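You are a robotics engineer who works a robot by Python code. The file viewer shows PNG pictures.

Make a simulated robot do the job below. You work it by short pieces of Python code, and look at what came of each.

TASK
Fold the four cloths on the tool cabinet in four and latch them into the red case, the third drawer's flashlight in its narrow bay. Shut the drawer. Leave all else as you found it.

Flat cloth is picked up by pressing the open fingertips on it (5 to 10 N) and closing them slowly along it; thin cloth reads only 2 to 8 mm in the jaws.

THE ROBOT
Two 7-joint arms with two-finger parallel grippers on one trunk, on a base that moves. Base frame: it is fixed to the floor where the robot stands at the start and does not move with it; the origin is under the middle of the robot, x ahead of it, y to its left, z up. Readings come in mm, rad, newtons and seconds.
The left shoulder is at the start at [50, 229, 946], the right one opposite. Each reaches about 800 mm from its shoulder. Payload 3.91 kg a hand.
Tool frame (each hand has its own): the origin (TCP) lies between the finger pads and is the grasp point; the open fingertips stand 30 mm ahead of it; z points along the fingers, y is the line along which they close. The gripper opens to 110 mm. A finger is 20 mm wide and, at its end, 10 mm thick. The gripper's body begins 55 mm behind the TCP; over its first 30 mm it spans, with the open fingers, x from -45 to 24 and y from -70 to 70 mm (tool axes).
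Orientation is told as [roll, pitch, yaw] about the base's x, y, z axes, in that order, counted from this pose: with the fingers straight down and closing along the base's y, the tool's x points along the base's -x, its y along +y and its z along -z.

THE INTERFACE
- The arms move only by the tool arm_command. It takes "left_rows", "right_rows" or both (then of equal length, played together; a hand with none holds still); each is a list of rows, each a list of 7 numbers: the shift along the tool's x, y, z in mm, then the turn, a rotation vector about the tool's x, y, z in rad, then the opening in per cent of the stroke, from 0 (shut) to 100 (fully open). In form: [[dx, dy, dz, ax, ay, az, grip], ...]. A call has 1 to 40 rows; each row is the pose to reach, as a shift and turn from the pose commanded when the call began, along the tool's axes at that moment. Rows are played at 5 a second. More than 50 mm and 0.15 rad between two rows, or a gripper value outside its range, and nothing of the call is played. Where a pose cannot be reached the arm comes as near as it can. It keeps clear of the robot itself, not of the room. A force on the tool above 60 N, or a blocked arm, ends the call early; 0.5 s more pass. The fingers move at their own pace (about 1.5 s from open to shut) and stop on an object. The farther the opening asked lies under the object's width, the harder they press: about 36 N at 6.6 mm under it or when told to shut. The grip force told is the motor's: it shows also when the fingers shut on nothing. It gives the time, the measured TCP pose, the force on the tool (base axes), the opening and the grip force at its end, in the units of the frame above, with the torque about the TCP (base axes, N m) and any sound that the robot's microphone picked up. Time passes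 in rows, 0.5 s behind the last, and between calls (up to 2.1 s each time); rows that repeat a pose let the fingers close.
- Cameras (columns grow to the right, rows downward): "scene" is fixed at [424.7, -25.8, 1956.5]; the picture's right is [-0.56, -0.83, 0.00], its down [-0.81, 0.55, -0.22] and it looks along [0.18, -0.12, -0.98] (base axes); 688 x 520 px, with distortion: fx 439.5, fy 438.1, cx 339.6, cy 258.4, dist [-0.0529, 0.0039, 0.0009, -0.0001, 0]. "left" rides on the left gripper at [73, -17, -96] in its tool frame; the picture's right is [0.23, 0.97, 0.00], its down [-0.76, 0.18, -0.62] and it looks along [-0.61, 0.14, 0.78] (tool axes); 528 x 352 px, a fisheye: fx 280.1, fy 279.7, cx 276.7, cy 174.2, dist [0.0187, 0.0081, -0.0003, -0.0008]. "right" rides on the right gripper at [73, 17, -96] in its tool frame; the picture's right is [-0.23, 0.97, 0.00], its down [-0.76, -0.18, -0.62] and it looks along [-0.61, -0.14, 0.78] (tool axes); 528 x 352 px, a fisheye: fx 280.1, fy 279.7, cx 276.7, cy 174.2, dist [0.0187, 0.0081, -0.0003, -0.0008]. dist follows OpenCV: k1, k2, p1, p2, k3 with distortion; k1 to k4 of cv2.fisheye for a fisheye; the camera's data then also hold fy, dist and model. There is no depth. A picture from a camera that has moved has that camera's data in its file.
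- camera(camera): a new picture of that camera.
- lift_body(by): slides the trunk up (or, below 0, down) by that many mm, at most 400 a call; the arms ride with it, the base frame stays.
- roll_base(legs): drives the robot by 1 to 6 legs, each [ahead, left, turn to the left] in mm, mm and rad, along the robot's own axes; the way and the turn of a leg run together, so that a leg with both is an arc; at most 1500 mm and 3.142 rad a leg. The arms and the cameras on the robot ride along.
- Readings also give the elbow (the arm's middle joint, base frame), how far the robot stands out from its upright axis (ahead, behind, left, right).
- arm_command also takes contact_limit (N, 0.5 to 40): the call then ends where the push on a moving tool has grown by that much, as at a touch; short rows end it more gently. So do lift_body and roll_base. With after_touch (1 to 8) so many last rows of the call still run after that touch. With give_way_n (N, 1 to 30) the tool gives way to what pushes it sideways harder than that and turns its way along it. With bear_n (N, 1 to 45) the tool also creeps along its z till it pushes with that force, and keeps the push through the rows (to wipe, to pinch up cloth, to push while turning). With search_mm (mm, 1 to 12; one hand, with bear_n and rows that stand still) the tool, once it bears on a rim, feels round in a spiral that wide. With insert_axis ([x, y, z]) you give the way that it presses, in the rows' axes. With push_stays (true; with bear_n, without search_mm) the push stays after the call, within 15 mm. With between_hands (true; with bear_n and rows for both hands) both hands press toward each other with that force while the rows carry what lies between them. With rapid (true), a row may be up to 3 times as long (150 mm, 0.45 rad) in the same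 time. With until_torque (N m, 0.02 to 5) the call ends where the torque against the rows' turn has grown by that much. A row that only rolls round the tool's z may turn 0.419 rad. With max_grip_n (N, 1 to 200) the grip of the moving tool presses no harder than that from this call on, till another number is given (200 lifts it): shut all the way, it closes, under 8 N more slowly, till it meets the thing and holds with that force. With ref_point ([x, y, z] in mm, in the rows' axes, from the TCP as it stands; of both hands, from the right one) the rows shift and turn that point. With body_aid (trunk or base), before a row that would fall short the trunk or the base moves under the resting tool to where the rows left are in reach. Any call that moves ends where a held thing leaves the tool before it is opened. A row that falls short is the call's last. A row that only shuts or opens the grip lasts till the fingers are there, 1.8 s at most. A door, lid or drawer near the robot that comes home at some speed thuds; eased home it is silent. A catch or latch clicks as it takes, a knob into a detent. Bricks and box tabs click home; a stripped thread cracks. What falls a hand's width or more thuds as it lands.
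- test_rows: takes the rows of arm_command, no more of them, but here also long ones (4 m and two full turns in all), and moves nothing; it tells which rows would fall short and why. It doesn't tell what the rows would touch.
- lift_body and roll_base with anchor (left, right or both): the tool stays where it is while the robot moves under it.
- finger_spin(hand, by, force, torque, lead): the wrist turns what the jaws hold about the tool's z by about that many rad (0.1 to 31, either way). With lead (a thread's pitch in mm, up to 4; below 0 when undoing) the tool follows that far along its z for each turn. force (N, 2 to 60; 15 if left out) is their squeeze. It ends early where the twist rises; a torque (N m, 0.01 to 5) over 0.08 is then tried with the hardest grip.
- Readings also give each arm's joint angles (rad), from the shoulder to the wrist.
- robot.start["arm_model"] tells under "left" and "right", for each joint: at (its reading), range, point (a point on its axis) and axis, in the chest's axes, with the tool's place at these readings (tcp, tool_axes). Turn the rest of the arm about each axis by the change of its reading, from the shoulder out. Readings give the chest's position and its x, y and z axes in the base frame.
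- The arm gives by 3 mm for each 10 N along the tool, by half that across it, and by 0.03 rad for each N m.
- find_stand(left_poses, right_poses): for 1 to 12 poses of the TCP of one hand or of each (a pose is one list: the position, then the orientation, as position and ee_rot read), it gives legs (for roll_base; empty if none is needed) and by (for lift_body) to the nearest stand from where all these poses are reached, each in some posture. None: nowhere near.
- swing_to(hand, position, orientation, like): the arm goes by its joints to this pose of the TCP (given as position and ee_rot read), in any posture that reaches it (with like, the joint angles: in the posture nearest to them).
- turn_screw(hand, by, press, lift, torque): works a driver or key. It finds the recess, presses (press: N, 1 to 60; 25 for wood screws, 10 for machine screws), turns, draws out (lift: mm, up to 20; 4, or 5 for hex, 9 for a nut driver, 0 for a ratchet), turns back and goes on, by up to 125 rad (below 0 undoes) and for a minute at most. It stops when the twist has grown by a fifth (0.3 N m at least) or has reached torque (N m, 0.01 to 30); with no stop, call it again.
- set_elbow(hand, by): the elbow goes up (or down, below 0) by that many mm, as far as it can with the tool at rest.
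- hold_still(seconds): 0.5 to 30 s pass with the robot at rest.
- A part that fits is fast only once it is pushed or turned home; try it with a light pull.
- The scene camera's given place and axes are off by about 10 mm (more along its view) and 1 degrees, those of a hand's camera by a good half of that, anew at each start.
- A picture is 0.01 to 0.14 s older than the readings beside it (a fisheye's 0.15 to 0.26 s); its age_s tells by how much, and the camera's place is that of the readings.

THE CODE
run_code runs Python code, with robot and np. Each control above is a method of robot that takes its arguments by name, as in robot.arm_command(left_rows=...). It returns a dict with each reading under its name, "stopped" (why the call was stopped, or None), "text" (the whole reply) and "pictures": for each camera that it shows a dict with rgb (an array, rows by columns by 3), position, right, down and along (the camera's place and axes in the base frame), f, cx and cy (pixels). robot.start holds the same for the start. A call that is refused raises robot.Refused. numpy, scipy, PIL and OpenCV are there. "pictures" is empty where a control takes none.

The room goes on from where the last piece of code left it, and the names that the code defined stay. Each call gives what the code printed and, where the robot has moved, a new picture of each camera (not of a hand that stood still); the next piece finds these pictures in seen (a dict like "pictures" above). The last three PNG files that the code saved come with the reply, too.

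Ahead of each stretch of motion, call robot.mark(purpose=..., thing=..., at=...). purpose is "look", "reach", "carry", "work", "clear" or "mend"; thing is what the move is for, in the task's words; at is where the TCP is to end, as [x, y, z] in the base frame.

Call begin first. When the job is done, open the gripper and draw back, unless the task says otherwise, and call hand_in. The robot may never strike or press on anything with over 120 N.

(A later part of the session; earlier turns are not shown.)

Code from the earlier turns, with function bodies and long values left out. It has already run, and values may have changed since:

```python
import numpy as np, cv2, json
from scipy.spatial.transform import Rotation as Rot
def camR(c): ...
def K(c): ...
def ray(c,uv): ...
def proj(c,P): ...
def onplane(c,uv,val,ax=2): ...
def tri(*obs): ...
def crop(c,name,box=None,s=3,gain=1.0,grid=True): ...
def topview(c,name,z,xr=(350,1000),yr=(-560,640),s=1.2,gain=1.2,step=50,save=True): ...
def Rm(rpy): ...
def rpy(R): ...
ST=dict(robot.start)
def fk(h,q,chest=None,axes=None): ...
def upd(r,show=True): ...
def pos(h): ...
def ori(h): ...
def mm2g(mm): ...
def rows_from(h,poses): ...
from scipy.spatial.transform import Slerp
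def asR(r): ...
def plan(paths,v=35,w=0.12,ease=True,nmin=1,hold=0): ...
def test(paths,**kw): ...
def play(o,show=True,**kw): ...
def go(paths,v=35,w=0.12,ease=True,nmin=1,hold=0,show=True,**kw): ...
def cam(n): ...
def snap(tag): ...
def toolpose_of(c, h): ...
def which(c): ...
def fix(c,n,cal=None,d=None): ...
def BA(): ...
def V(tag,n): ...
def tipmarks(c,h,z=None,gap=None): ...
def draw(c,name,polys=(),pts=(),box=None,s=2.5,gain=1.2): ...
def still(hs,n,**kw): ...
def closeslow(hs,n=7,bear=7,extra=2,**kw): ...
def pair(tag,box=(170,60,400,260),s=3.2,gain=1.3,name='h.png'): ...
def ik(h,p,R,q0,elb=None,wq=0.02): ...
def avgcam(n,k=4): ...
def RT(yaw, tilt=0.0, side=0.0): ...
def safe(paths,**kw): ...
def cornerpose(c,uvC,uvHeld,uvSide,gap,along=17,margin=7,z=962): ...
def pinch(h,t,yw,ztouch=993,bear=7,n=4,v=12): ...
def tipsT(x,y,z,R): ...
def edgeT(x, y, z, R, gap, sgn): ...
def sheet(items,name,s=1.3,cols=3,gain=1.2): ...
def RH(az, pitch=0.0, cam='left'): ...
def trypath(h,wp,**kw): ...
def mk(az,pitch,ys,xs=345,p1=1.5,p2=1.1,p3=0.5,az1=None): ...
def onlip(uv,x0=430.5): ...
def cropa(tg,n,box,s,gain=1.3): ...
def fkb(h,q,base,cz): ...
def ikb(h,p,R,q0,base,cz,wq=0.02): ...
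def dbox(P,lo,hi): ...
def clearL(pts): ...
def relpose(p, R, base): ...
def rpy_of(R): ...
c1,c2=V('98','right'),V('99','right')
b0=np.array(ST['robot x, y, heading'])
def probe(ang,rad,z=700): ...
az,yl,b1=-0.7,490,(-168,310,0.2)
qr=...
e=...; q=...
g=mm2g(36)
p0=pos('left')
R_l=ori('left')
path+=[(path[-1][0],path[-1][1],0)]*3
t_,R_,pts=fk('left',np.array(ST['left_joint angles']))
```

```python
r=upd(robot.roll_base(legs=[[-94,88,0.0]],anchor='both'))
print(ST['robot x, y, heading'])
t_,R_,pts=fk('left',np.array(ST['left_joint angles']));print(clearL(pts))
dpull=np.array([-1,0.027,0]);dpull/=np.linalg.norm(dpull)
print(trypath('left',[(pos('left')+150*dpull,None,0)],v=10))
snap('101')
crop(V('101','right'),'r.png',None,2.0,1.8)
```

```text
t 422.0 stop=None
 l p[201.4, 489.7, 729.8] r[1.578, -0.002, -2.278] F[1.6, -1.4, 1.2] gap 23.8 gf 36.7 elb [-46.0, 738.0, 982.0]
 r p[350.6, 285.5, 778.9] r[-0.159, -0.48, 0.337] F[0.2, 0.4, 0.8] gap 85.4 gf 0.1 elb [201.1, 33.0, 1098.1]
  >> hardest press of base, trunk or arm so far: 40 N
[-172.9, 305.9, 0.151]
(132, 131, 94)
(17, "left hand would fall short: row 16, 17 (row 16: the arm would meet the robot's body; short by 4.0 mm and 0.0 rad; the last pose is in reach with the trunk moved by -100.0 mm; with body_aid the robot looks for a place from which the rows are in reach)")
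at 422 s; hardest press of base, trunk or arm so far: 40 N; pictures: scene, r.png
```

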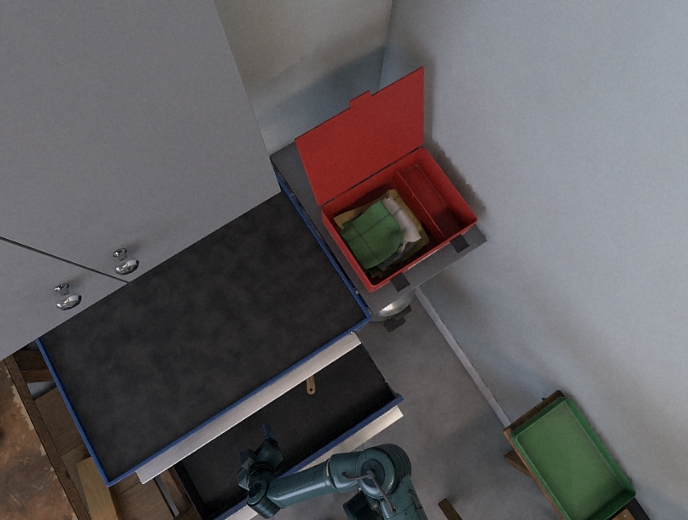

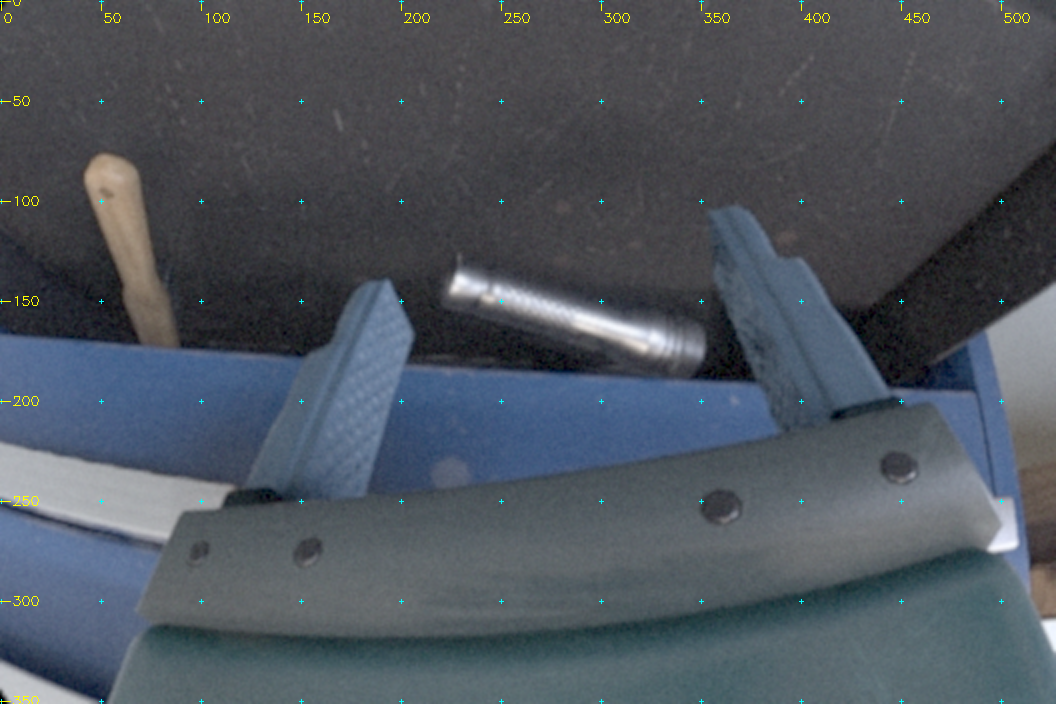

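```python
pe=pos('left')+138*dpull
robot.mark(purpose='work',thing='third drawer (pull it fully open)',at=[round(v) for v in pe])
safe({'left':[(pe,None,0)]},v=5,contact_limit=13)
snap('102')
crop(V('102','right'),'r.png',None,2.0,1.8)
crop(V('102','scene'),'s.png',(140,310,460,520),4,1.8)
```

```text
t 428.4 stop=None
 l p[65.9, 494.1, 729.4] r[1.578, 0.0, -2.272] F[4.4, 0.7, 1.4] gap 23.8 gf 36.3 elb [-112.1, 766.9, 986.9]
 r p[350.5, 285.6, 778.8] r[-0.159, -0.48, 0.337] F[0.0, 0.3, 0.8] gap 85.4 gf 0.0 elb [201.1, 33.0, 1098.1]
  >> left joints allow a turn about the tool's z of: [0.524, -0.349] | hardest press of base, trunk or arm so far: 40 N
at 428 s; hardest press of base, trunk or arm so far: 40 N; pictures: scene, left, r.png, s.png
```

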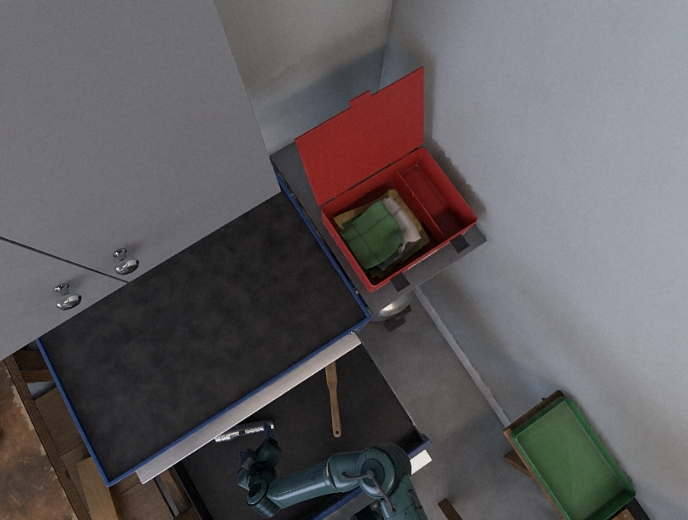

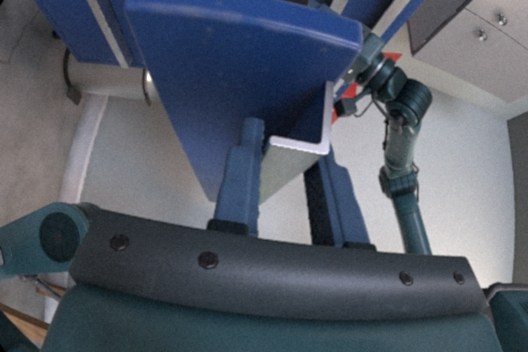

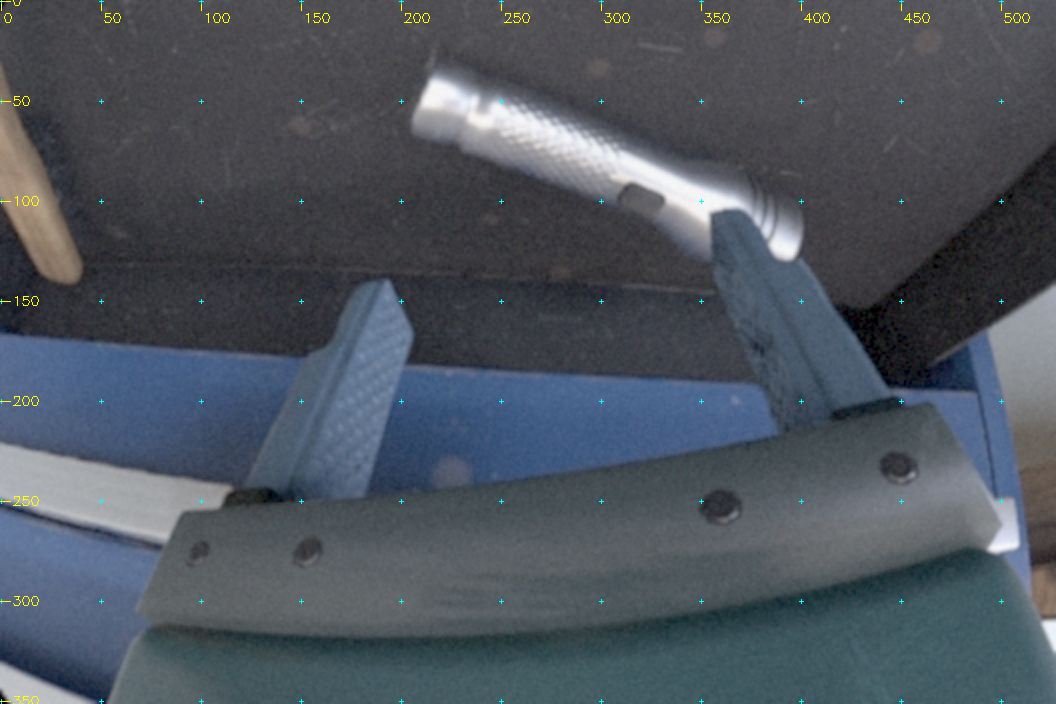

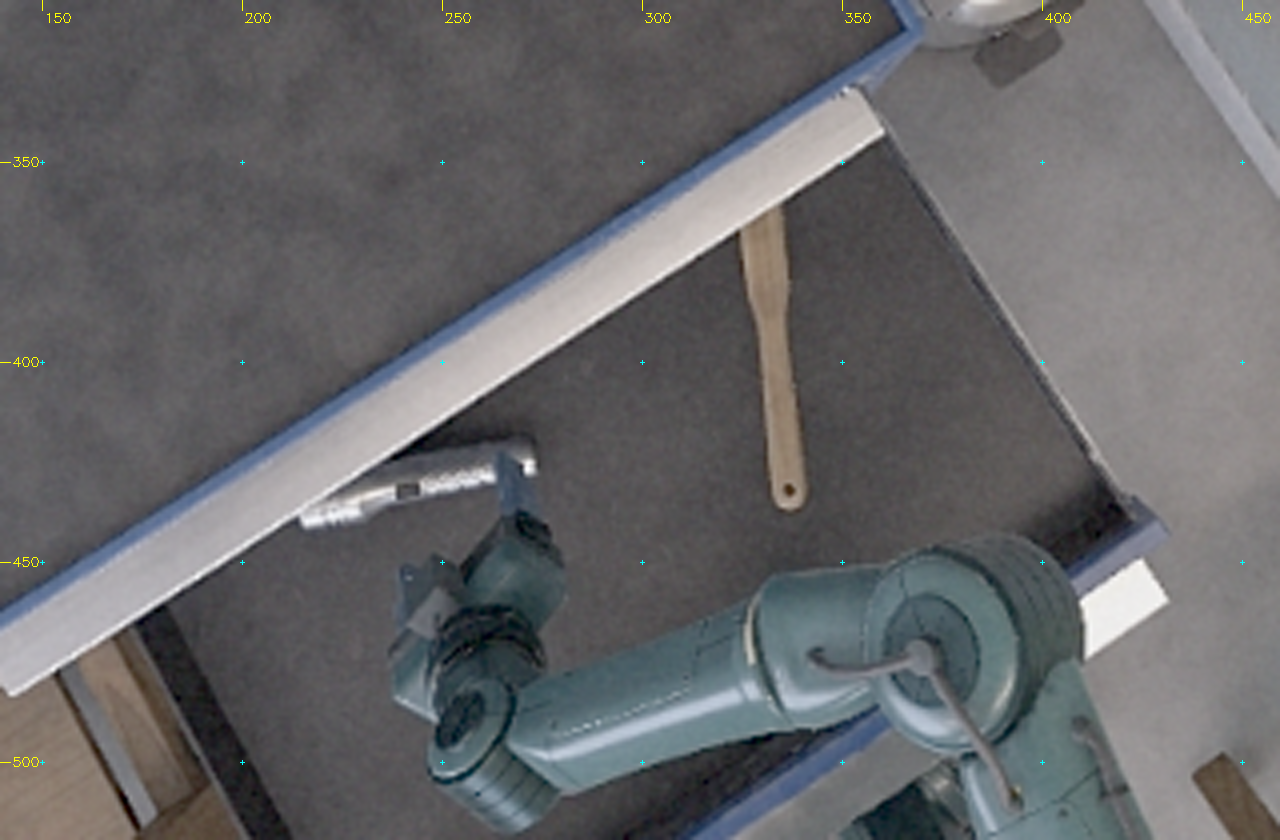

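```python
c3,cs=V('102','right'),V('102','scene');c2b=V('101','right')
crop(c3,'r.png',(190,10,420,150),6,2.2)
crop(cs,'s.png',(205,405,285,455),14,2.0)
print('button',tri((c3,(320,99)),(cs,(241,431.5))))
print('hole',tri((cs,(336.6,432)),))if False else None
sh=np.array([135.5,-4.4,0])
def shifted(c,d):
    c=dict(c);c['position']=np.array(c['position'])-d;return c
print('scratch',tri((shifted(c1,sh),(362,95)),(shifted(c2,sh),(172,58))))
print('hole',tri((shifted(c1,sh),(263,104)),(shifted(c2,sh),(54,93.5)),(cs,(336.6,432))))
print('tail top edge',tri((shifted(c2b,sh),(229,127)),(c3,(217,26))))
for z in(672,678,684):
    print(z,[np.round(onplane(c3,uv,z),1).tolist() for uv in[(211,47),(398,112),(275,69)]],[np.round(onplane(cs,uv,z),1).tolist() for uv in[(273,423.5),(214,436.5)]])
```

```text
button (array([401.3, 323.5, 696.1]), [4.1, 4.1])
scratch (array([261.9, 202.7, 660.7]), [1.9, 1.9])
hole (array([253. , 107. , 702.7]), [3.5, 1.6, 3.1])
tail top edge (array([361.7, 242.9, 665.5]), [0.8, 0.8])
672 [[376.3, 237.2, 672.0], [435.2, 403.6, 672.0], [396.9, 284.6, 672.0]] [[368.9, 248.0, 672.0], [431.7, 405.1, 672.0]]
678 [[371.0, 239.0, 678.0], [427.6, 398.9, 678.0], [390.7, 284.6, 678.0]] [[369.1, 246.8, 678.0], [431.6, 403.1, 678.0]]
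684 [[365.7, 240.8, 684.0], [420.0, 394.3, 684.0], [384.6, 284.5, 684.0]] [[369.4, 245.5, 684.0], [431.6, 401.1, 684.0]]
at 428 s; hardest press of base, trunk or arm so far: 40 N; pictures: r.png, s.png
```

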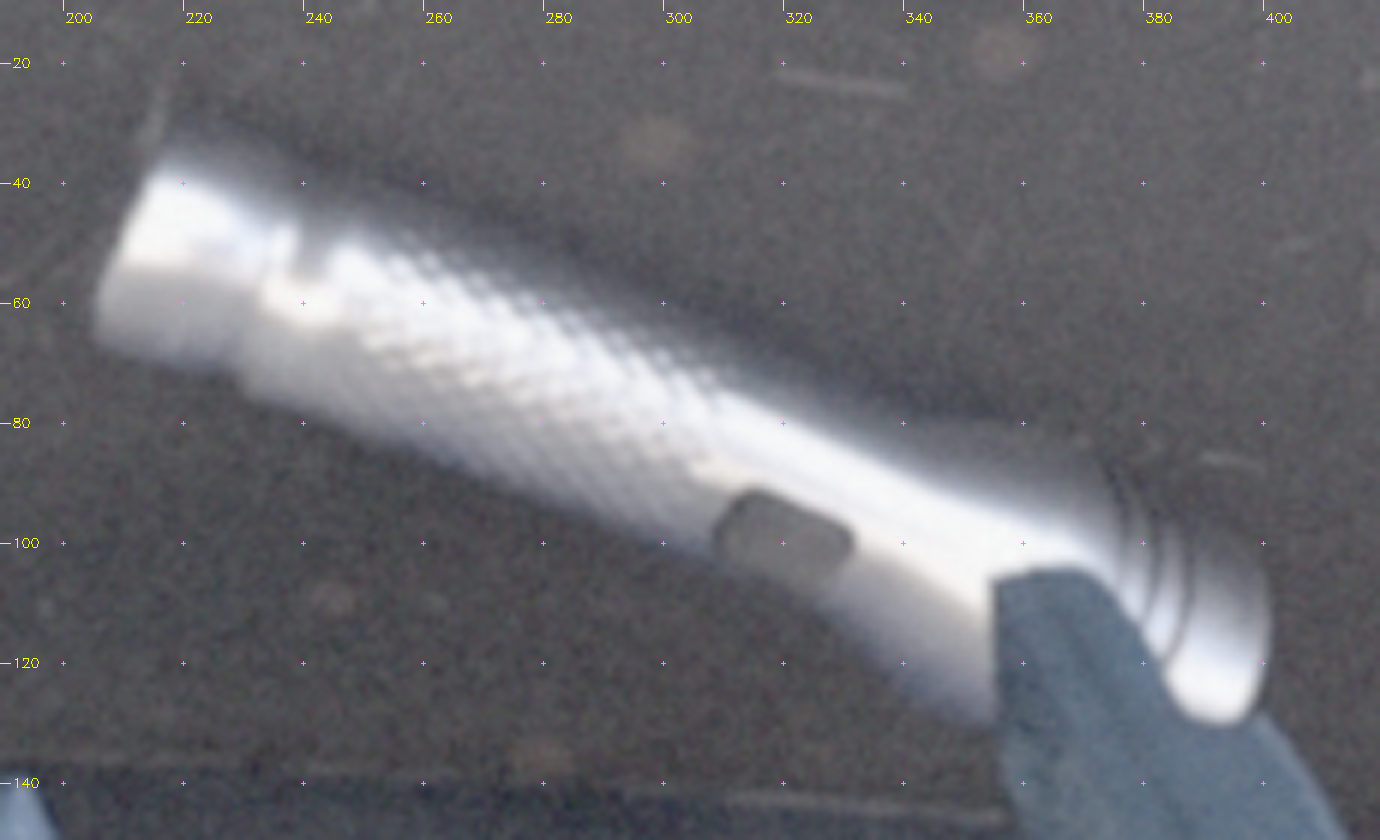

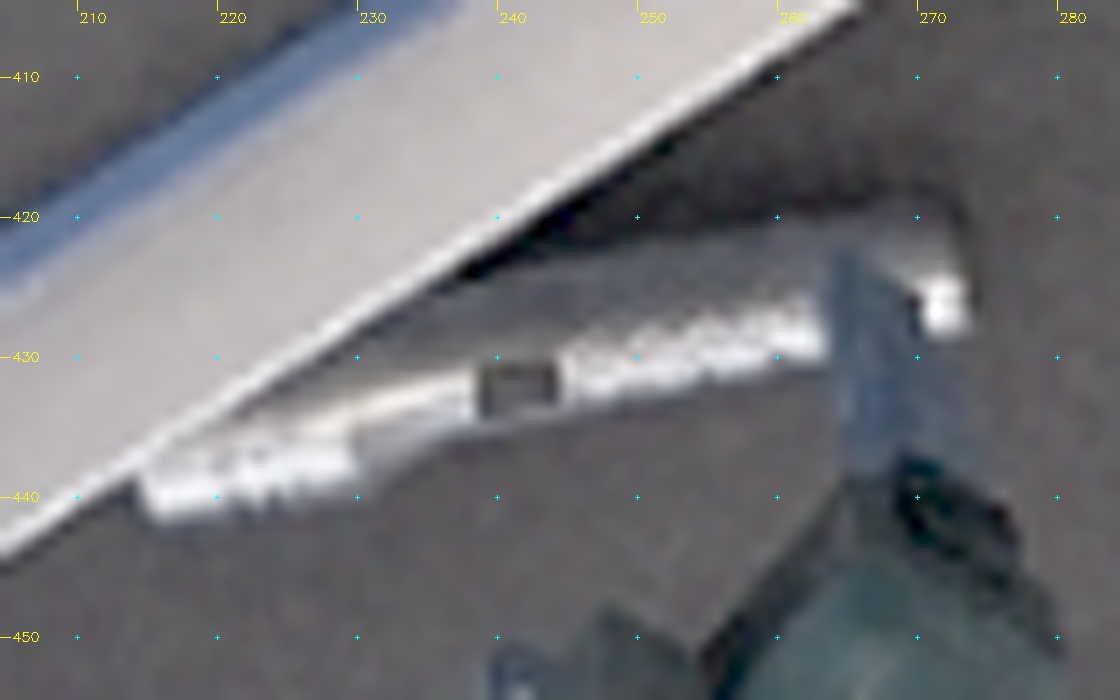

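```python
c=V('102','right');Rr=ori('right');pr=pos('right')
def intool(uv,val,ax):
    o=Rr.T@(np.array(c['position'])-pr);P=onplane(c,uv,0.)
    d=ray(c,uv); d=np.array(d[1] if isinstance(d,tuple) else d).reshape(-1)[:3]; d=Rr.T@d
    return np.round(o+d*(val-o[ax])/d[ax],1)
for uv in[(90,255),(68,305),(467,201),(500,262),(75,314),(485,275),(60,350),(527,325)]:
    print(uv,intool(uv,24,0),intool(uv,-55,2),intool(uv,20,0))
print('pull',[np.round(onplane(cs,uv,924),1).tolist() for uv in[(360.5,342),(240,420.5),(142,483)]])
print('back wall',[np.round(onplane(c,uv,662),1).tolist() for uv in[(45,131),(170,135),(340,145)]])
crop(V('102','left'),'l.png',(320,0,460,140),7,1.5)
crop(V('100','left'),'l2.png',(320,90,460,230),7,1.5)
```

```text
(90, 255) [ 24.  -49.8 -56.5] [ 22.2 -52.3 -55. ] [ 20.  -55.5 -53.2]
(68, 305) [ 24.  -49.3 -73.9] [ -17.4 -108.2  -55. ] [ 20.  -55.  -72.1]
(467, 201) [ 24.   53.6 -55.9] [ 23.   54.4 -55. ] [ 20.   56.5 -52.5]
(500, 262) [ 24.   53.1 -73.4] [-15.2  80.3 -55. ] [ 20.   55.8 -71.5]
(75, 314) [ 24.  -44.8 -76.3] [ -28.  -113.9  -55. ] [ 20.  -50.1 -74.6]
(485, 275) [ 24.   48.5 -75.1] [-22.3  76.3 -55. ] [ 20.   50.9 -73.3]
(60, 350) [ 24.  -45.3 -86.8] [-141.9 -267.8  -55. ] [ 20.  -50.7 -86. ]
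(527, 325) [ 24.   52.4 -87.3] [-155.   174.6  -55. ] [ 20.   55.2 -86.6]
pull [[418.0, -72.6, 924.0], [426.7, 253.2, 924.0], [434.5, 509.3, 924.0]]
back wall [[520.1, -40.7, 662.0], [525.5, 162.8, 662.0], [525.7, 369.8, 662.0]]
at 428 s; hardest press of base, trunk or arm so far: 40 N; pictures: l.png, l2.png
```

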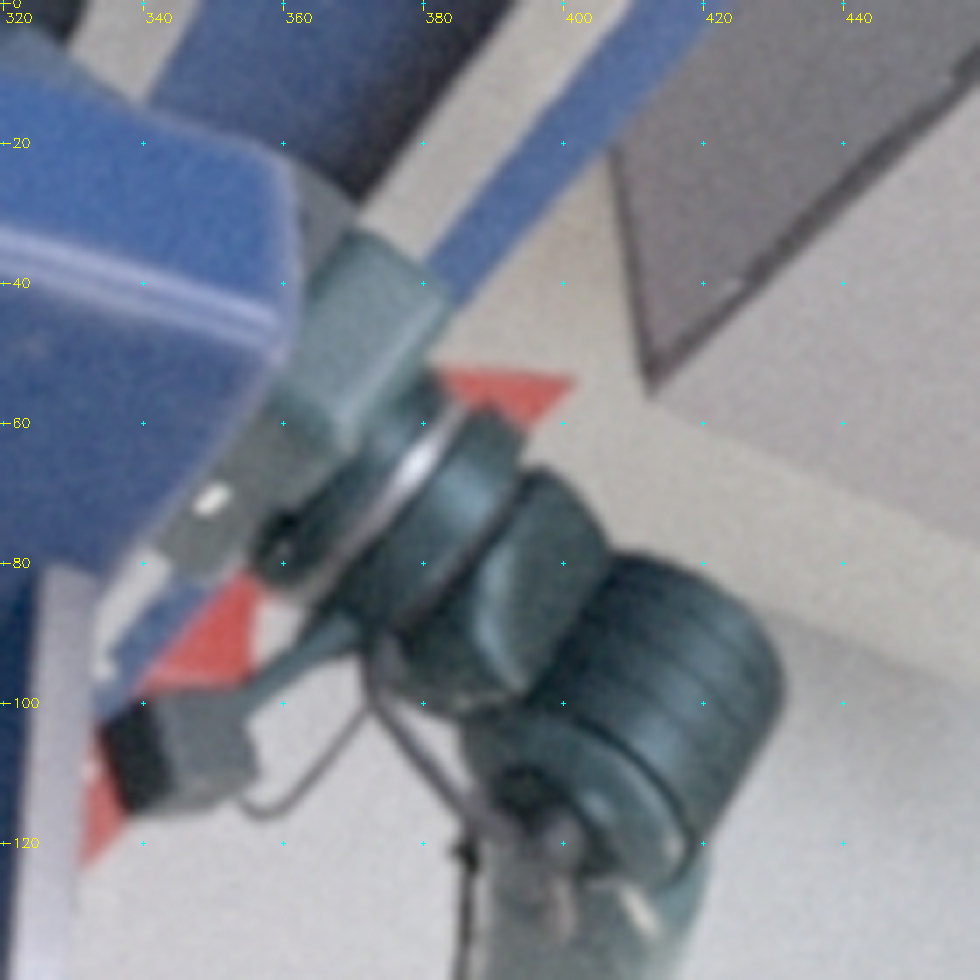

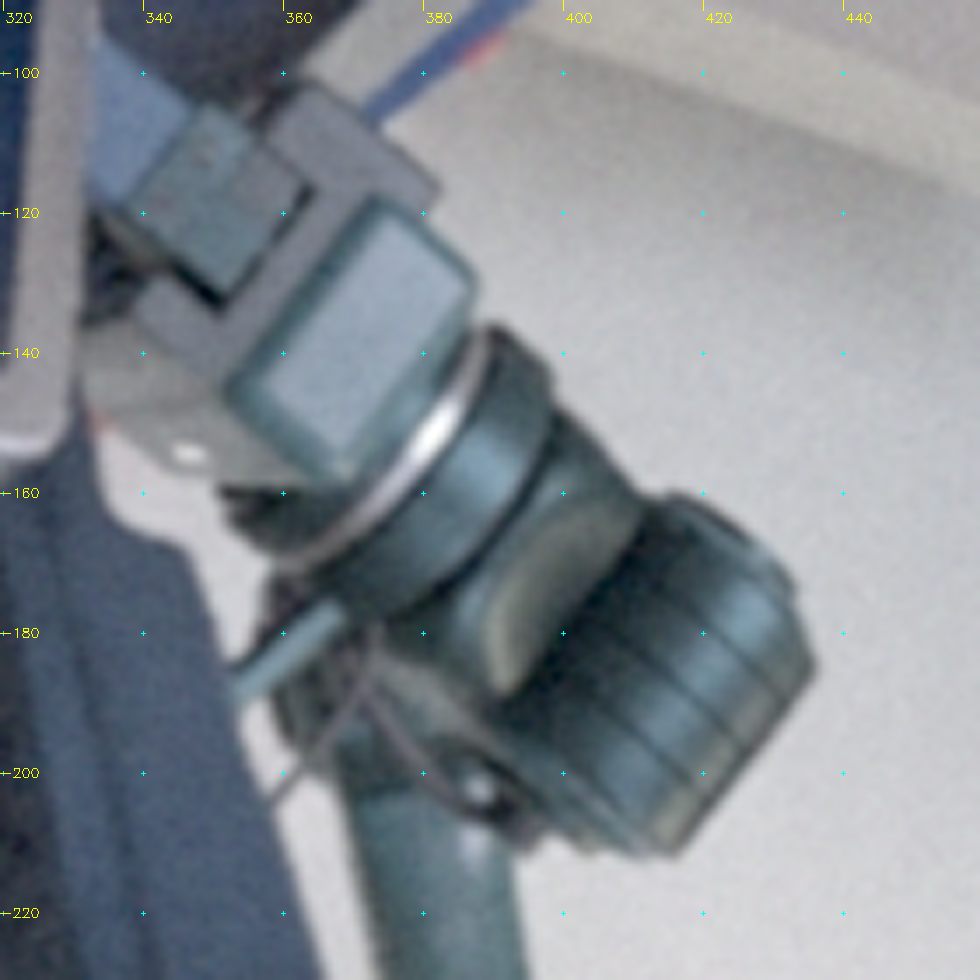

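```python
Ft=np.array([370,241,677.]);Fh=np.array([430,400,682.]);Fa=(Fh-Ft)/np.linalg.norm(Fh-Ft)
yawF=np.arctan2(Fa[1],Fa[0])
RF=Rm([0,0,yawF])@Rot.from_euler('x',0.2).as_matrix()@Rot.from_euler('y',-0.1).as_matrix()
Fc=Ft+56*Fa
PF=Fc-23*RF[:,2]+11*RF[:,1]
P1=PF-48*RF[:,2]
print(yawF,np.round(Fc),np.round(PF),np.round(P1))
def handpts(p,R,gap):
    L=[]
    for x in(-45,24):
        for y in(-56,56):
            for z in np.linspace(-105,-55,6): L.append((x,y,z))
    return np.array(L)@R.T+p
for p in(P1,(P1+PF)/2,PF):
    H=handpts(p,RF,64);print(np.round(H[:,0].max()),dbox(H,(427,-80,808),(470,520,834)),dbox(H,(457,-80,743),(600,520,960)))
wp=[(P1,RF,mm2g(64))]
print(trypath('right',wp,v=25,w=0.13),trypath('right',wp+[(PF,RF,mm2g(64))],v=25,w=0.13))
o=plan({'right':wp},v=25,w=0.13)['right']
print([round(dbox(handpts(p,R,64),(427,-80,808),(470,520,834))) for p,R,g in o])
q=np.array(ST['right_joint angles'])
for p in(P1,PF):
    q,e,er,pts=ik('right',p,RF,q);print(np.round(q,2),round(e,1),np.round(pts[[3,5]]).tolist())
```

```text
1.2099595437618058 [390. 293. 679.] [375. 297. 699.] [364. 296. 746.]
418.0 8.74575100452978 38.74575100452978
424.0 7.864976298278918 33.46110276702461
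429.0 7.047166855333776 28.176454529519447
(9, 'every row is in reach') (11, 'right hand would fall short: row 10, 11 (row 10: joint 7 at its end (1 is at the shoulder); short by 21.0 mm and 0.0 rad; another posture of the arm reaches the last pose; with body_aid the robot looks for a place from which the rows are in reach)')
[51, 41, 33, 25, 19, 15, 11, 9, 9]
[ 1.48  0.11 -2.44  1.18 -1.58  0.64 -2.98] 0.0 [[217.0, 114.0, 1150.0], [322.0, 291.0, 931.0]]
[ 1.36  0.04 -2.5   1.01 -1.57  0.56 -2.98] 4.2 [[207.0, 134.0, 1113.0], [322.0, 292.0, 884.0]]
at 428 s; hardest press of base, trunk or arm so far: 40 N; pictures: scene
```

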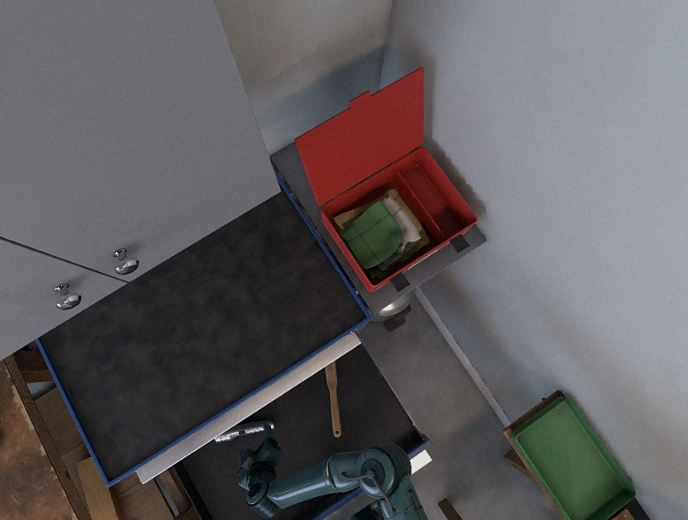

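```python
def graspF(yaw,phi=0.2,t=0.1,off=11,flip=False,ds=56):
    R=Rm([0,0,yaw])@Rot.from_euler('x',phi).as_matrix()@Rot.from_euler('y',-t).as_matrix()
    Fc=Ft+ds*Fa;P=Fc-23*R[:,2]+off*R[:,1]
    if flip: R=R@Rot.from_euler('z',np.pi).as_matrix()
    return P,P-48*R[:,2],R
print(ST['right_joint angles'])
for yaw,phi,t,flip in[(1.21,.2,.1,False),(1.1,.2,.1,False),(1.0,.2,.1,False),(1.1,.2,0,False),(1.1,.15,0.2,False),(1.21,.2,-0.05,False),(1.21,.2,.1,True)]:
    P,Pp,R=graspF(yaw,phi,t,flip=flip)
    print(yaw,phi,t,flip,trypath('right',[(Pp,R,58),(P-[0,0,3],R,58)],v=25,w=0.13))
    q=np.array(ST['right_joint angles'])
    for p_,R_,g_ in plan({'right':[(Pp,R,58),(P,R,58)]},v=25,w=0.13)['right']:
        q,e,er,pts=ik('right',p_,R_,q)
    print('   ',np.round(q,2),round(e,1),np.round(pts[[3,5]]).tolist())
```

```text
[1.267, 0.382, -1.972, 1.513, -2.443, 1.054, -1.728]
1.21 0.2 0.1 False (11, 'right hand would fall short: row 9, 10, 11 (row 9: joint 7 at its end (1 is at the shoulder); short by 5.0 mm and 0.0 rad; another posture of the arm reaches the last pose; with body_aid the robot looks for a place from which the rows are in reach)')
    [ 1.36  0.04 -2.5   1.01 -1.57  0.56 -2.98] 4.2 [[207.0, 134.0, 1113.0], [322.0, 292.0, 884.0]]
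1.1 0.2 0.1 False (11, 'every row is in reach')
    [ 1.31  0.05 -2.4   0.94 -1.57  0.65 -2.98] 1.1 [[204.0, 131.0, 1100.0], [330.0, 298.0, 884.0]]
1.0 0.2 0.1 False (10, 'every row is in reach')
    [ 1.16  0.13 -2.01  0.9  -1.88  0.86 -2.96] 0.0 [[191.0, 108.0, 1062.0], [334.0, 304.0, 884.0]]
1.1 0.2 0 False (11, 'right hand would fall short: row 9, 10, 11 (row 9: joint 7 at its end (1 is at the shoulder); short by 4.0 mm and 0.0 rad; another posture of the arm reaches the last pose; with body_aid the robot looks for a place from which the rows are in reach)')
    [ 1.29  0.01 -2.37  0.88 -1.57  0.77 -2.98] 4.9 [[199.0, 144.0, 1094.0], [331.0, 316.0, 885.0]]
1.1 0.15 0.2 False (11, 'right hand would fall short: row 11 (row 11: joint 7 at its end (1 is at the shoulder); short by 10.0 mm and 0.0 rad; another posture of the arm reaches the last pose; with body_aid the robot looks for a place from which the rows are in reach)')
    [ 1.33  0.11 -2.41  1.01 -1.57  0.52 -2.98] 1.7 [[207.0, 112.0, 1105.0], [329.0, 275.0, 883.0]]
1.21 0.2 -0.05 False (12, 'right hand would fall short: row 9, 10, 11, 12 (row 9: joint 7 at its end (1 is at the shoulder); short by 5.0 mm and 0.052 rad; another posture of the arm reaches the last pose; with body_aid the robot looks for a place from which the rows are in reach)')
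    [ 1.33 -0.02 -2.46  0.93 -1.57  0.74 -2.98] 9.4 [[201.0, 152.0, 1104.0], [321.0, 319.0, 885.0]]
1.21 0.2 0.1 True (21, 'every row is in reach')
    [ 0.89  0.21 -1.41  0.94 -2.32  1.06 -0.2 ] 0.0 [[156.0, 80.0, 1003.0], [333.0, 292.0, 884.0]]
at 428 s; hardest press of base, trunk or arm so far: 40 N; pictures: scene
```

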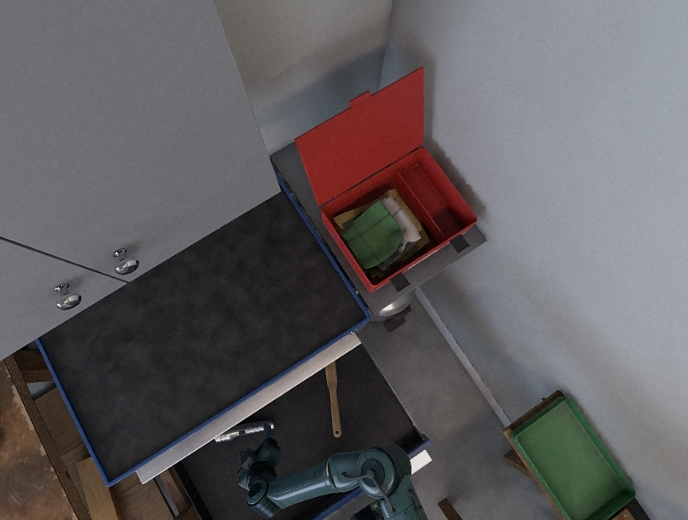

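```python
PF,P1,RF=graspF(1.21,0.2,0.1,flip=True)
def campts(p,R):
    return np.array([(73+a,17+b,-96+c_) for a in(-14,20) for b in(-16,18) for c_ in(-22,10)])@R.T+p
Rmid=Slerp([0,1],Rot.from_matrix([ori('right'),RF]))(0.55).as_matrix()
wp=[((345,291,765),Rmid,mm2g(72)),(P1,RF,mm2g(64))]
o=plan({'right':wp},v=25,w=0.14)['right']
B2=((427,-80,808),(470,520,834));B1=((427,-80,899),(470,520,925))
print(len(o),[round(dbox(handpts(p,R,64),*B2)) for p,R,g in o],[round(campts(p,R)[:,0].max()) for p,R,g in o])
print(dbox(handpts(PF,RF,64),*B2),np.round(campts(PF,RF)).tolist())
robot.mark(purpose='reach',thing="third drawer's flashlight",at=[round(v) for v in PF])
safe({'right':wp},v=25,w=0.14)
snap('103')
c=V('103','right')
fl=[Ft+[0,0,0],Fh]
draw(c,'r.png',polys=[fl],pts=[Fc,PF+30*RF[:,2]+32*RF[:,1],PF+30*RF[:,2]-32*RF[:,1]],s=2.4,gain=1.6)
```

```text
18 [58, 63, 63, 56, 51, 45, 41, 37, 34, 33, 32, 31, 31, 32, 28, 22, 18, 16] [258, 256, 257, 263, 269, 277, 286, 295, 305, 315, 326, 337, 350, 362, 376, 392, 403, 408]
14.289169317605007 [[369.0, 349.0, 820.0], [376.0, 350.0, 789.0], [400.0, 337.0, 827.0], [407.0, 338.0, 795.0], [380.0, 381.0, 823.0], [388.0, 381.0, 792.0], [412.0, 369.0, 830.0], [419.0, 370.0, 799.0]]
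t 432.4 stop=None
 l p[65.7, 494.1, 729.4] r[1.578, 0.0, -2.272] F[4.0, 1.0, 1.3] gap 23.8 gf 36.2 elb [-112.1, 766.9, 986.9]
 r p[364.0, 295.0, 745.6] r[0.201, 0.101, -1.913] F[0.0, 0.2, 0.8] gap 65.8 gf 0.1 elb [161.9, 50.0, 1014.9]
  >> right joints allow a turn about the tool's z of: [3.491, -3.142] | hardest press of base, trunk or arm so far: 40 N
at 432 s; hardest press of base, trunk or arm so far: 40 N; pictures: scene, right, r.png
```

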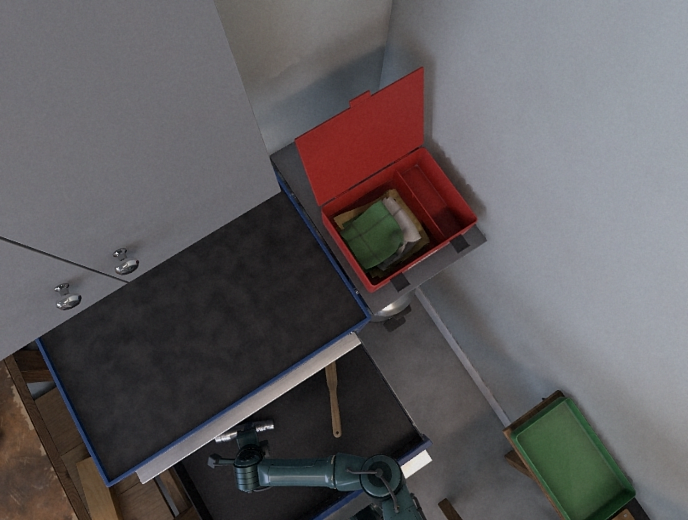

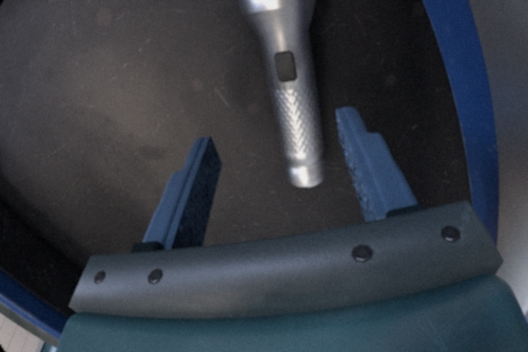

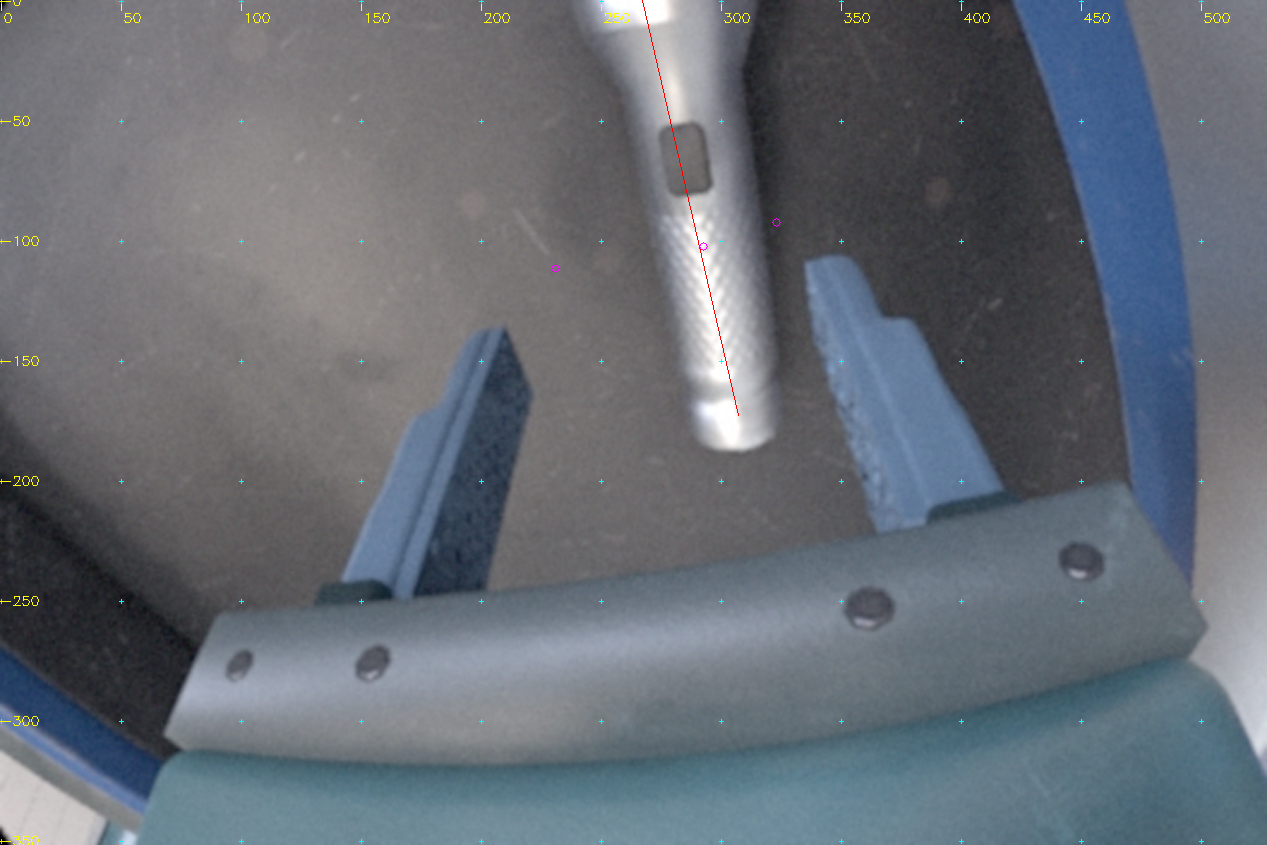

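```python
c4=V('103','right')
print('button',tri((c3,(320,99)),(c4,(285,66))))
print('spot',tri((c3,(299,33)),(c4,(197,85))),tri((c3,(245,109)),(c4,(390,79))),tri((c3,(330,23)),(c4,(222,96)))) 
print('spot b',tri((c3,(356,18)),(c4,(104,19))),tri((c3,(299,33)),(c4,(253,108))))
for z in(675,679,683): print(z,[np.round(onplane(c4,uv,z),1).tolist() for uv in[(273,102),(318,95),(288,175),(323,172)]])
```

```text
button (array([397.3, 319.3, 697.8]), [0.8, 0.8])
spot (array([351.7, 318.2, 675.8]), [20.4, 20.4]) (array([464. , 259.1, 663. ]), [1.0, 1.0]) (array([354. , 320.1, 663.2]), [0.5, 0.5])
spot b (array([337.4, 367.1, 688. ]), [37.0, 37.0]) (array([365.7, 300.2, 663.5]), [0.7, 0.7])
675 [[379.4, 299.6, 675.0], [406.7, 286.0, 675.0], [357.3, 247.1, 675.0], [380.0, 232.0, 675.0]]
679 [[379.5, 300.9, 679.0], [406.2, 287.5, 679.0], [357.9, 249.6, 679.0], [380.0, 234.8, 679.0]]
683 [[379.6, 302.1, 683.0], [405.7, 289.1, 683.0], [358.5, 252.0, 683.0], [380.1, 237.6, 683.0]]
at 432 s; hardest press of base, trunk or arm so far: 40 N; pictures: none, as the robot has not moved
```

```python
PF2=PF+1.5*RF[:,1]-2.5*RF[:,2]
print(PF2)
safe({'right':[(PF2,RF,mm2g(64))]},v=5,contact_limit=4)
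```

```text
[375.437 296.056 701.626]
t 435.0 stop=None
 l p[65.6, 494.1, 729.4] r[1.578, 0.0, -2.272] F[3.4, 0.8, 1.2] gap 23.8 gf 36.0 elb [-112.1, 766.9, 986.9]
 r p[375.5, 296.3, 701.4] r[0.197, 0.091, -1.911] F[-0.3, -0.3, 2.7] gap 65.8 gf 0.0 elb [157.0, 81.0, 1004.0]
  >> right joints allow a turn about the tool's z of: [3.491, -2.967] | hardest press of base, trunk or arm so far: 40 N
at 435 s; hardest press of base, trunk or arm so far: 40 N; pictures: scene, right
```

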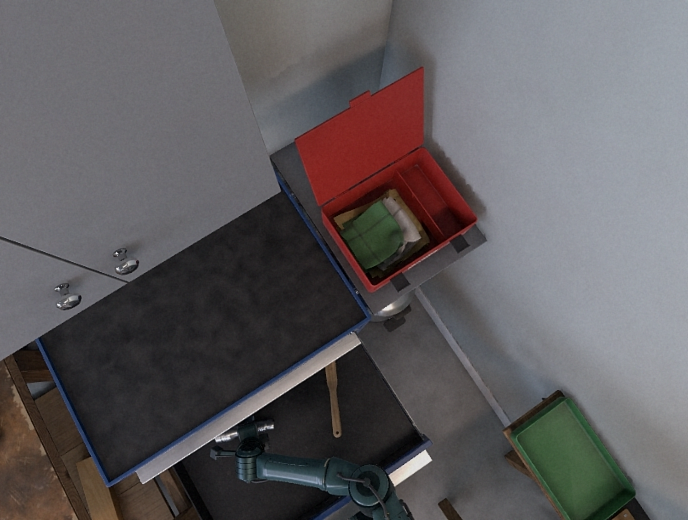

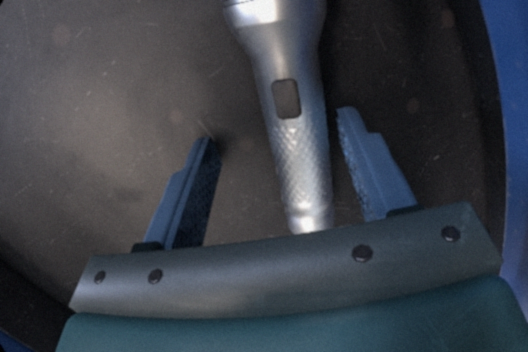

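```python
p0=pos('right');path=[]
for i,gmm in enumerate([58,51,44,38,32,26,18,0,0]):
    s=min(1,max(0,(i-1)/5))
    path.append((p0+s*np.array([2.5,-0.9,-3.2]),RF,mm2g(gmm) if gmm else 0))
r=play({'right':path},max_grip_n=200)
```

```text
t 438.0 stop=None
 l p[65.5, 494.1, 729.4] r[1.578, 0.0, -2.272] F[3.8, 1.0, 1.2] gap 23.8 gf 35.9 elb [-112.1, 766.9, 986.9]
 r p[378.4, 296.3, 700.5] r[0.202, 0.099, -1.911] F[-1.5, -0.3, 5.5] gap 28.0 gf 35.1 elb [157.0, 81.0, 1004.0]
  >> right joints allow a turn about the tool's z of: [3.491, -2.967] | hardest press of base, trunk or arm so far: 40 N
at 438 s; hardest press of base, trunk or arm so far: 40 N; pictures: scene, right
```

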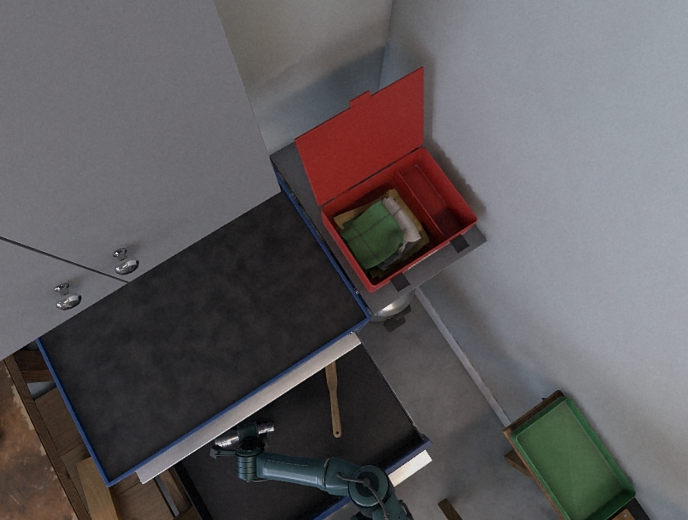

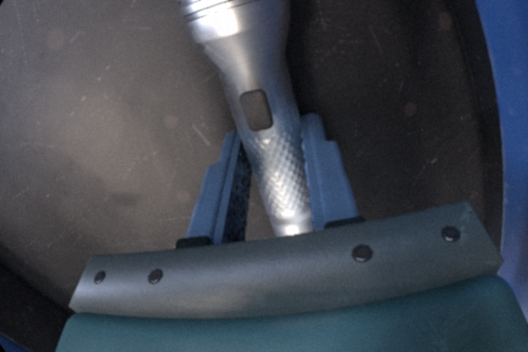

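```python
robot.mark(purpose='carry',thing='flashlight, to the narrow bay of the red case',at=[567,-394,1002])
p0=pos('right')
safe({'right':[(p0+[-5,0,14],RF,0),((345,292,745),RF,0),((325,280,790),RF,0)]},v=16)
snap('104')
crop(V('104','scene'),'s.png',(330,120,510,310),6,1.5)
```

```text
t 440.4 stop=None
 l p[65.4, 494.2, 729.4] r[1.578, 0.0, -2.272] F[3.2, 0.7, 1.3] gap 23.8 gf 35.9 elb [-112.1, 766.9, 986.9]
 r p[324.5, 278.7, 788.1] r[0.201, 0.098, -1.913] F[0.2, 0.2, -1.3] gap 28.0 gf 34.9 elb [159.1, 5.0, 1025.9]
  >> right joints allow a turn about the tool's z of: [3.316, -3.316] | hardest press of base, trunk or arm so far: 40 N
at 440 s; hardest press of base, trunk or arm so far: 40 N; pictures: scene, right, s.png
```

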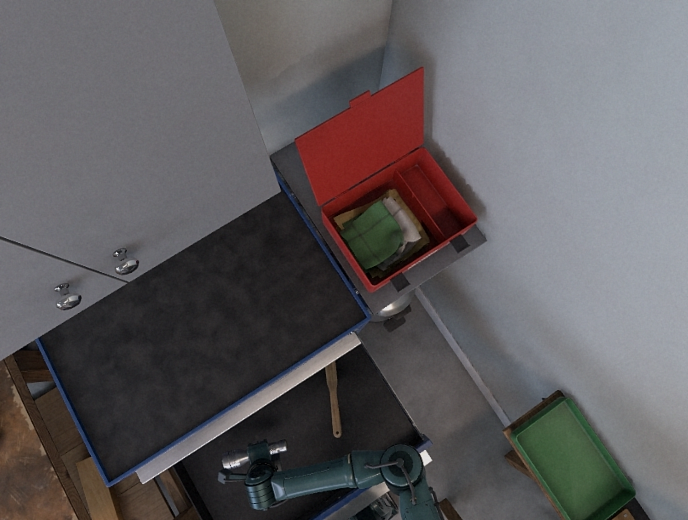

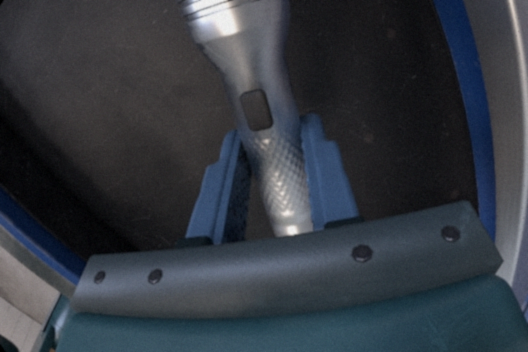

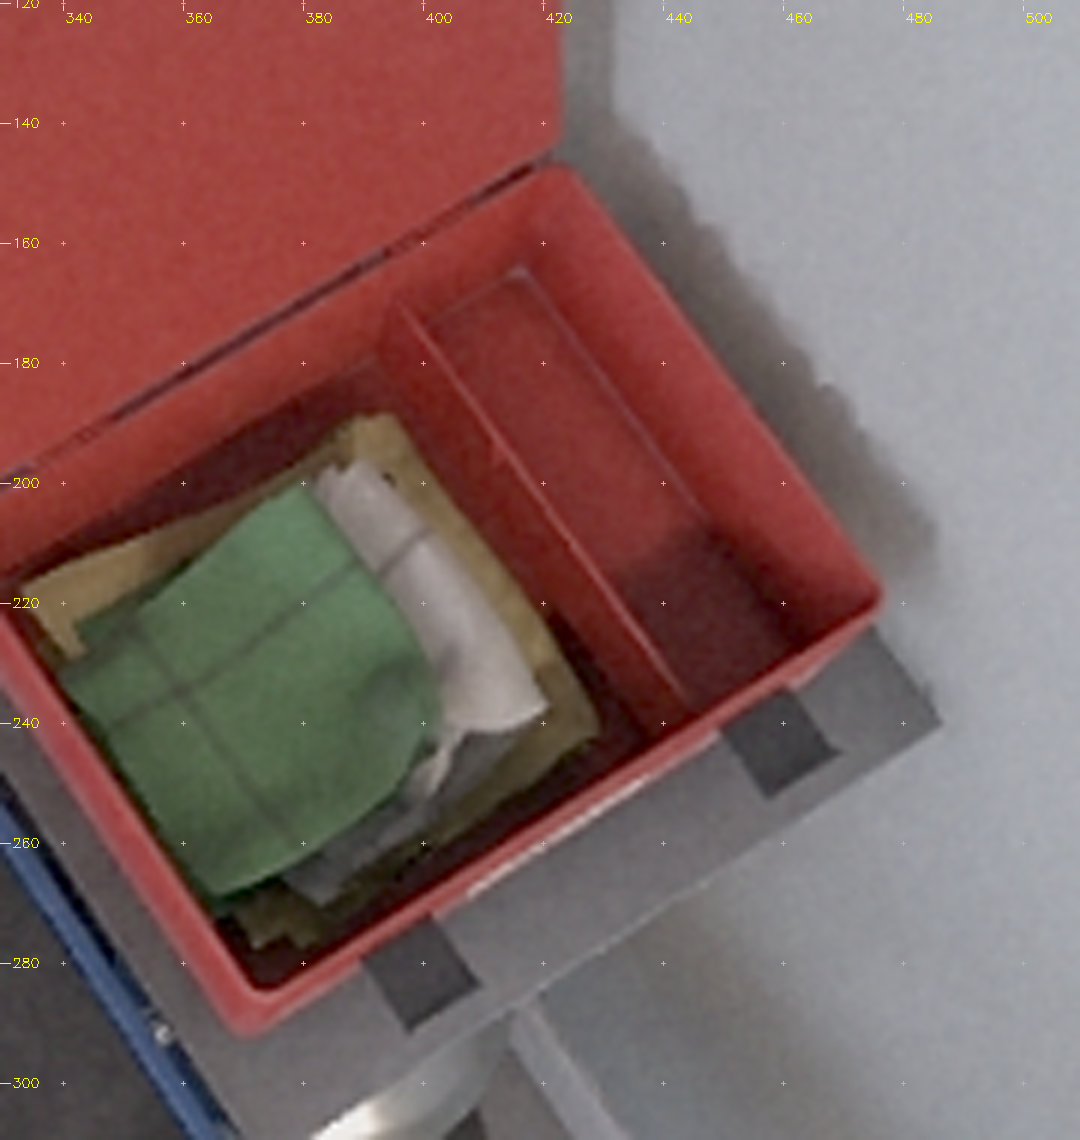

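```python
def Rfl(yaw,phi=0.,t=0.1):
    # hand with the flashlight level; yaw is the flipped hand's yaw
    return Rm([0,0,yaw+np.pi])@Rot.from_euler('x',phi).as_matrix()@Rot.from_euler('y',-t).as_matrix()@Rot.from_euler('z',np.pi).as_matrix()
pl=pos('left')
wr=[((310,235,880),Rfl(-2.05,0.17),0),((305,150,1020),Rfl(-2.35,0.1),0),((315,50,1125),Rfl(-2.85,0.0),0)]
wl=[(pl-dpull*s,None,0) for s in(42,92,136)]
o=plan({'right':wr,'left':wl},v=22,w=0.1)
B3=((447,-130,0),(910,560,967))
mn=[]
for p,R,g in o['right']:
    ax=R@Rot.from_euler('y',0.1).as_matrix()[:,0]
    Fp=np.array([p+23*R[:,2]+s*ax for s in np.linspace(-56,115,8)])
    mn.append(round(min(dbox(Fp,*B) for B in(B1,B2,B3))-20))
print(len(mn),mn,np.round(ax,2))
robot.mark(purpose='carry',thing='flashlight to the red case (the left hand eases the drawer part-way in)',at=[315,50,1125])
safe({'right':wr,'left':wl},v=22,w=0.1)
```

```text
21 [43, 44, 45, 48, 50, 43, 39, 37, 38, 45, 50, 53, 59, 67, 77, 88, 100, 113, 125, 135, 139] [0.94 0.28 0.2 ]
t 445.1 stop=None
 l p[196.9, 489.8, 729.6] r[1.578, 0.0, -2.279] F[-5.5, 2.5, 3.4] gap 23.8 gf 35.6 elb [-48.0, 738.7, 982.1]
 r p[313.0, 49.5, 1124.8] r[0.002, 0.103, -2.852] F[0.2, -0.1, -1.2] gap 28.0 gf 34.8 elb [103.1, -156.0, 1197.0]
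  >> left joints allow a turn about the tool's z of: [4.712, -1.571] | right joints allow a turn about the tool's z of: [2.443, -3.491] | hardest press of base, trunk or arm so far: 40 N
at 445 s; hardest press of base, trunk or arm so far: 40 N; pictures: scene, right, left
```

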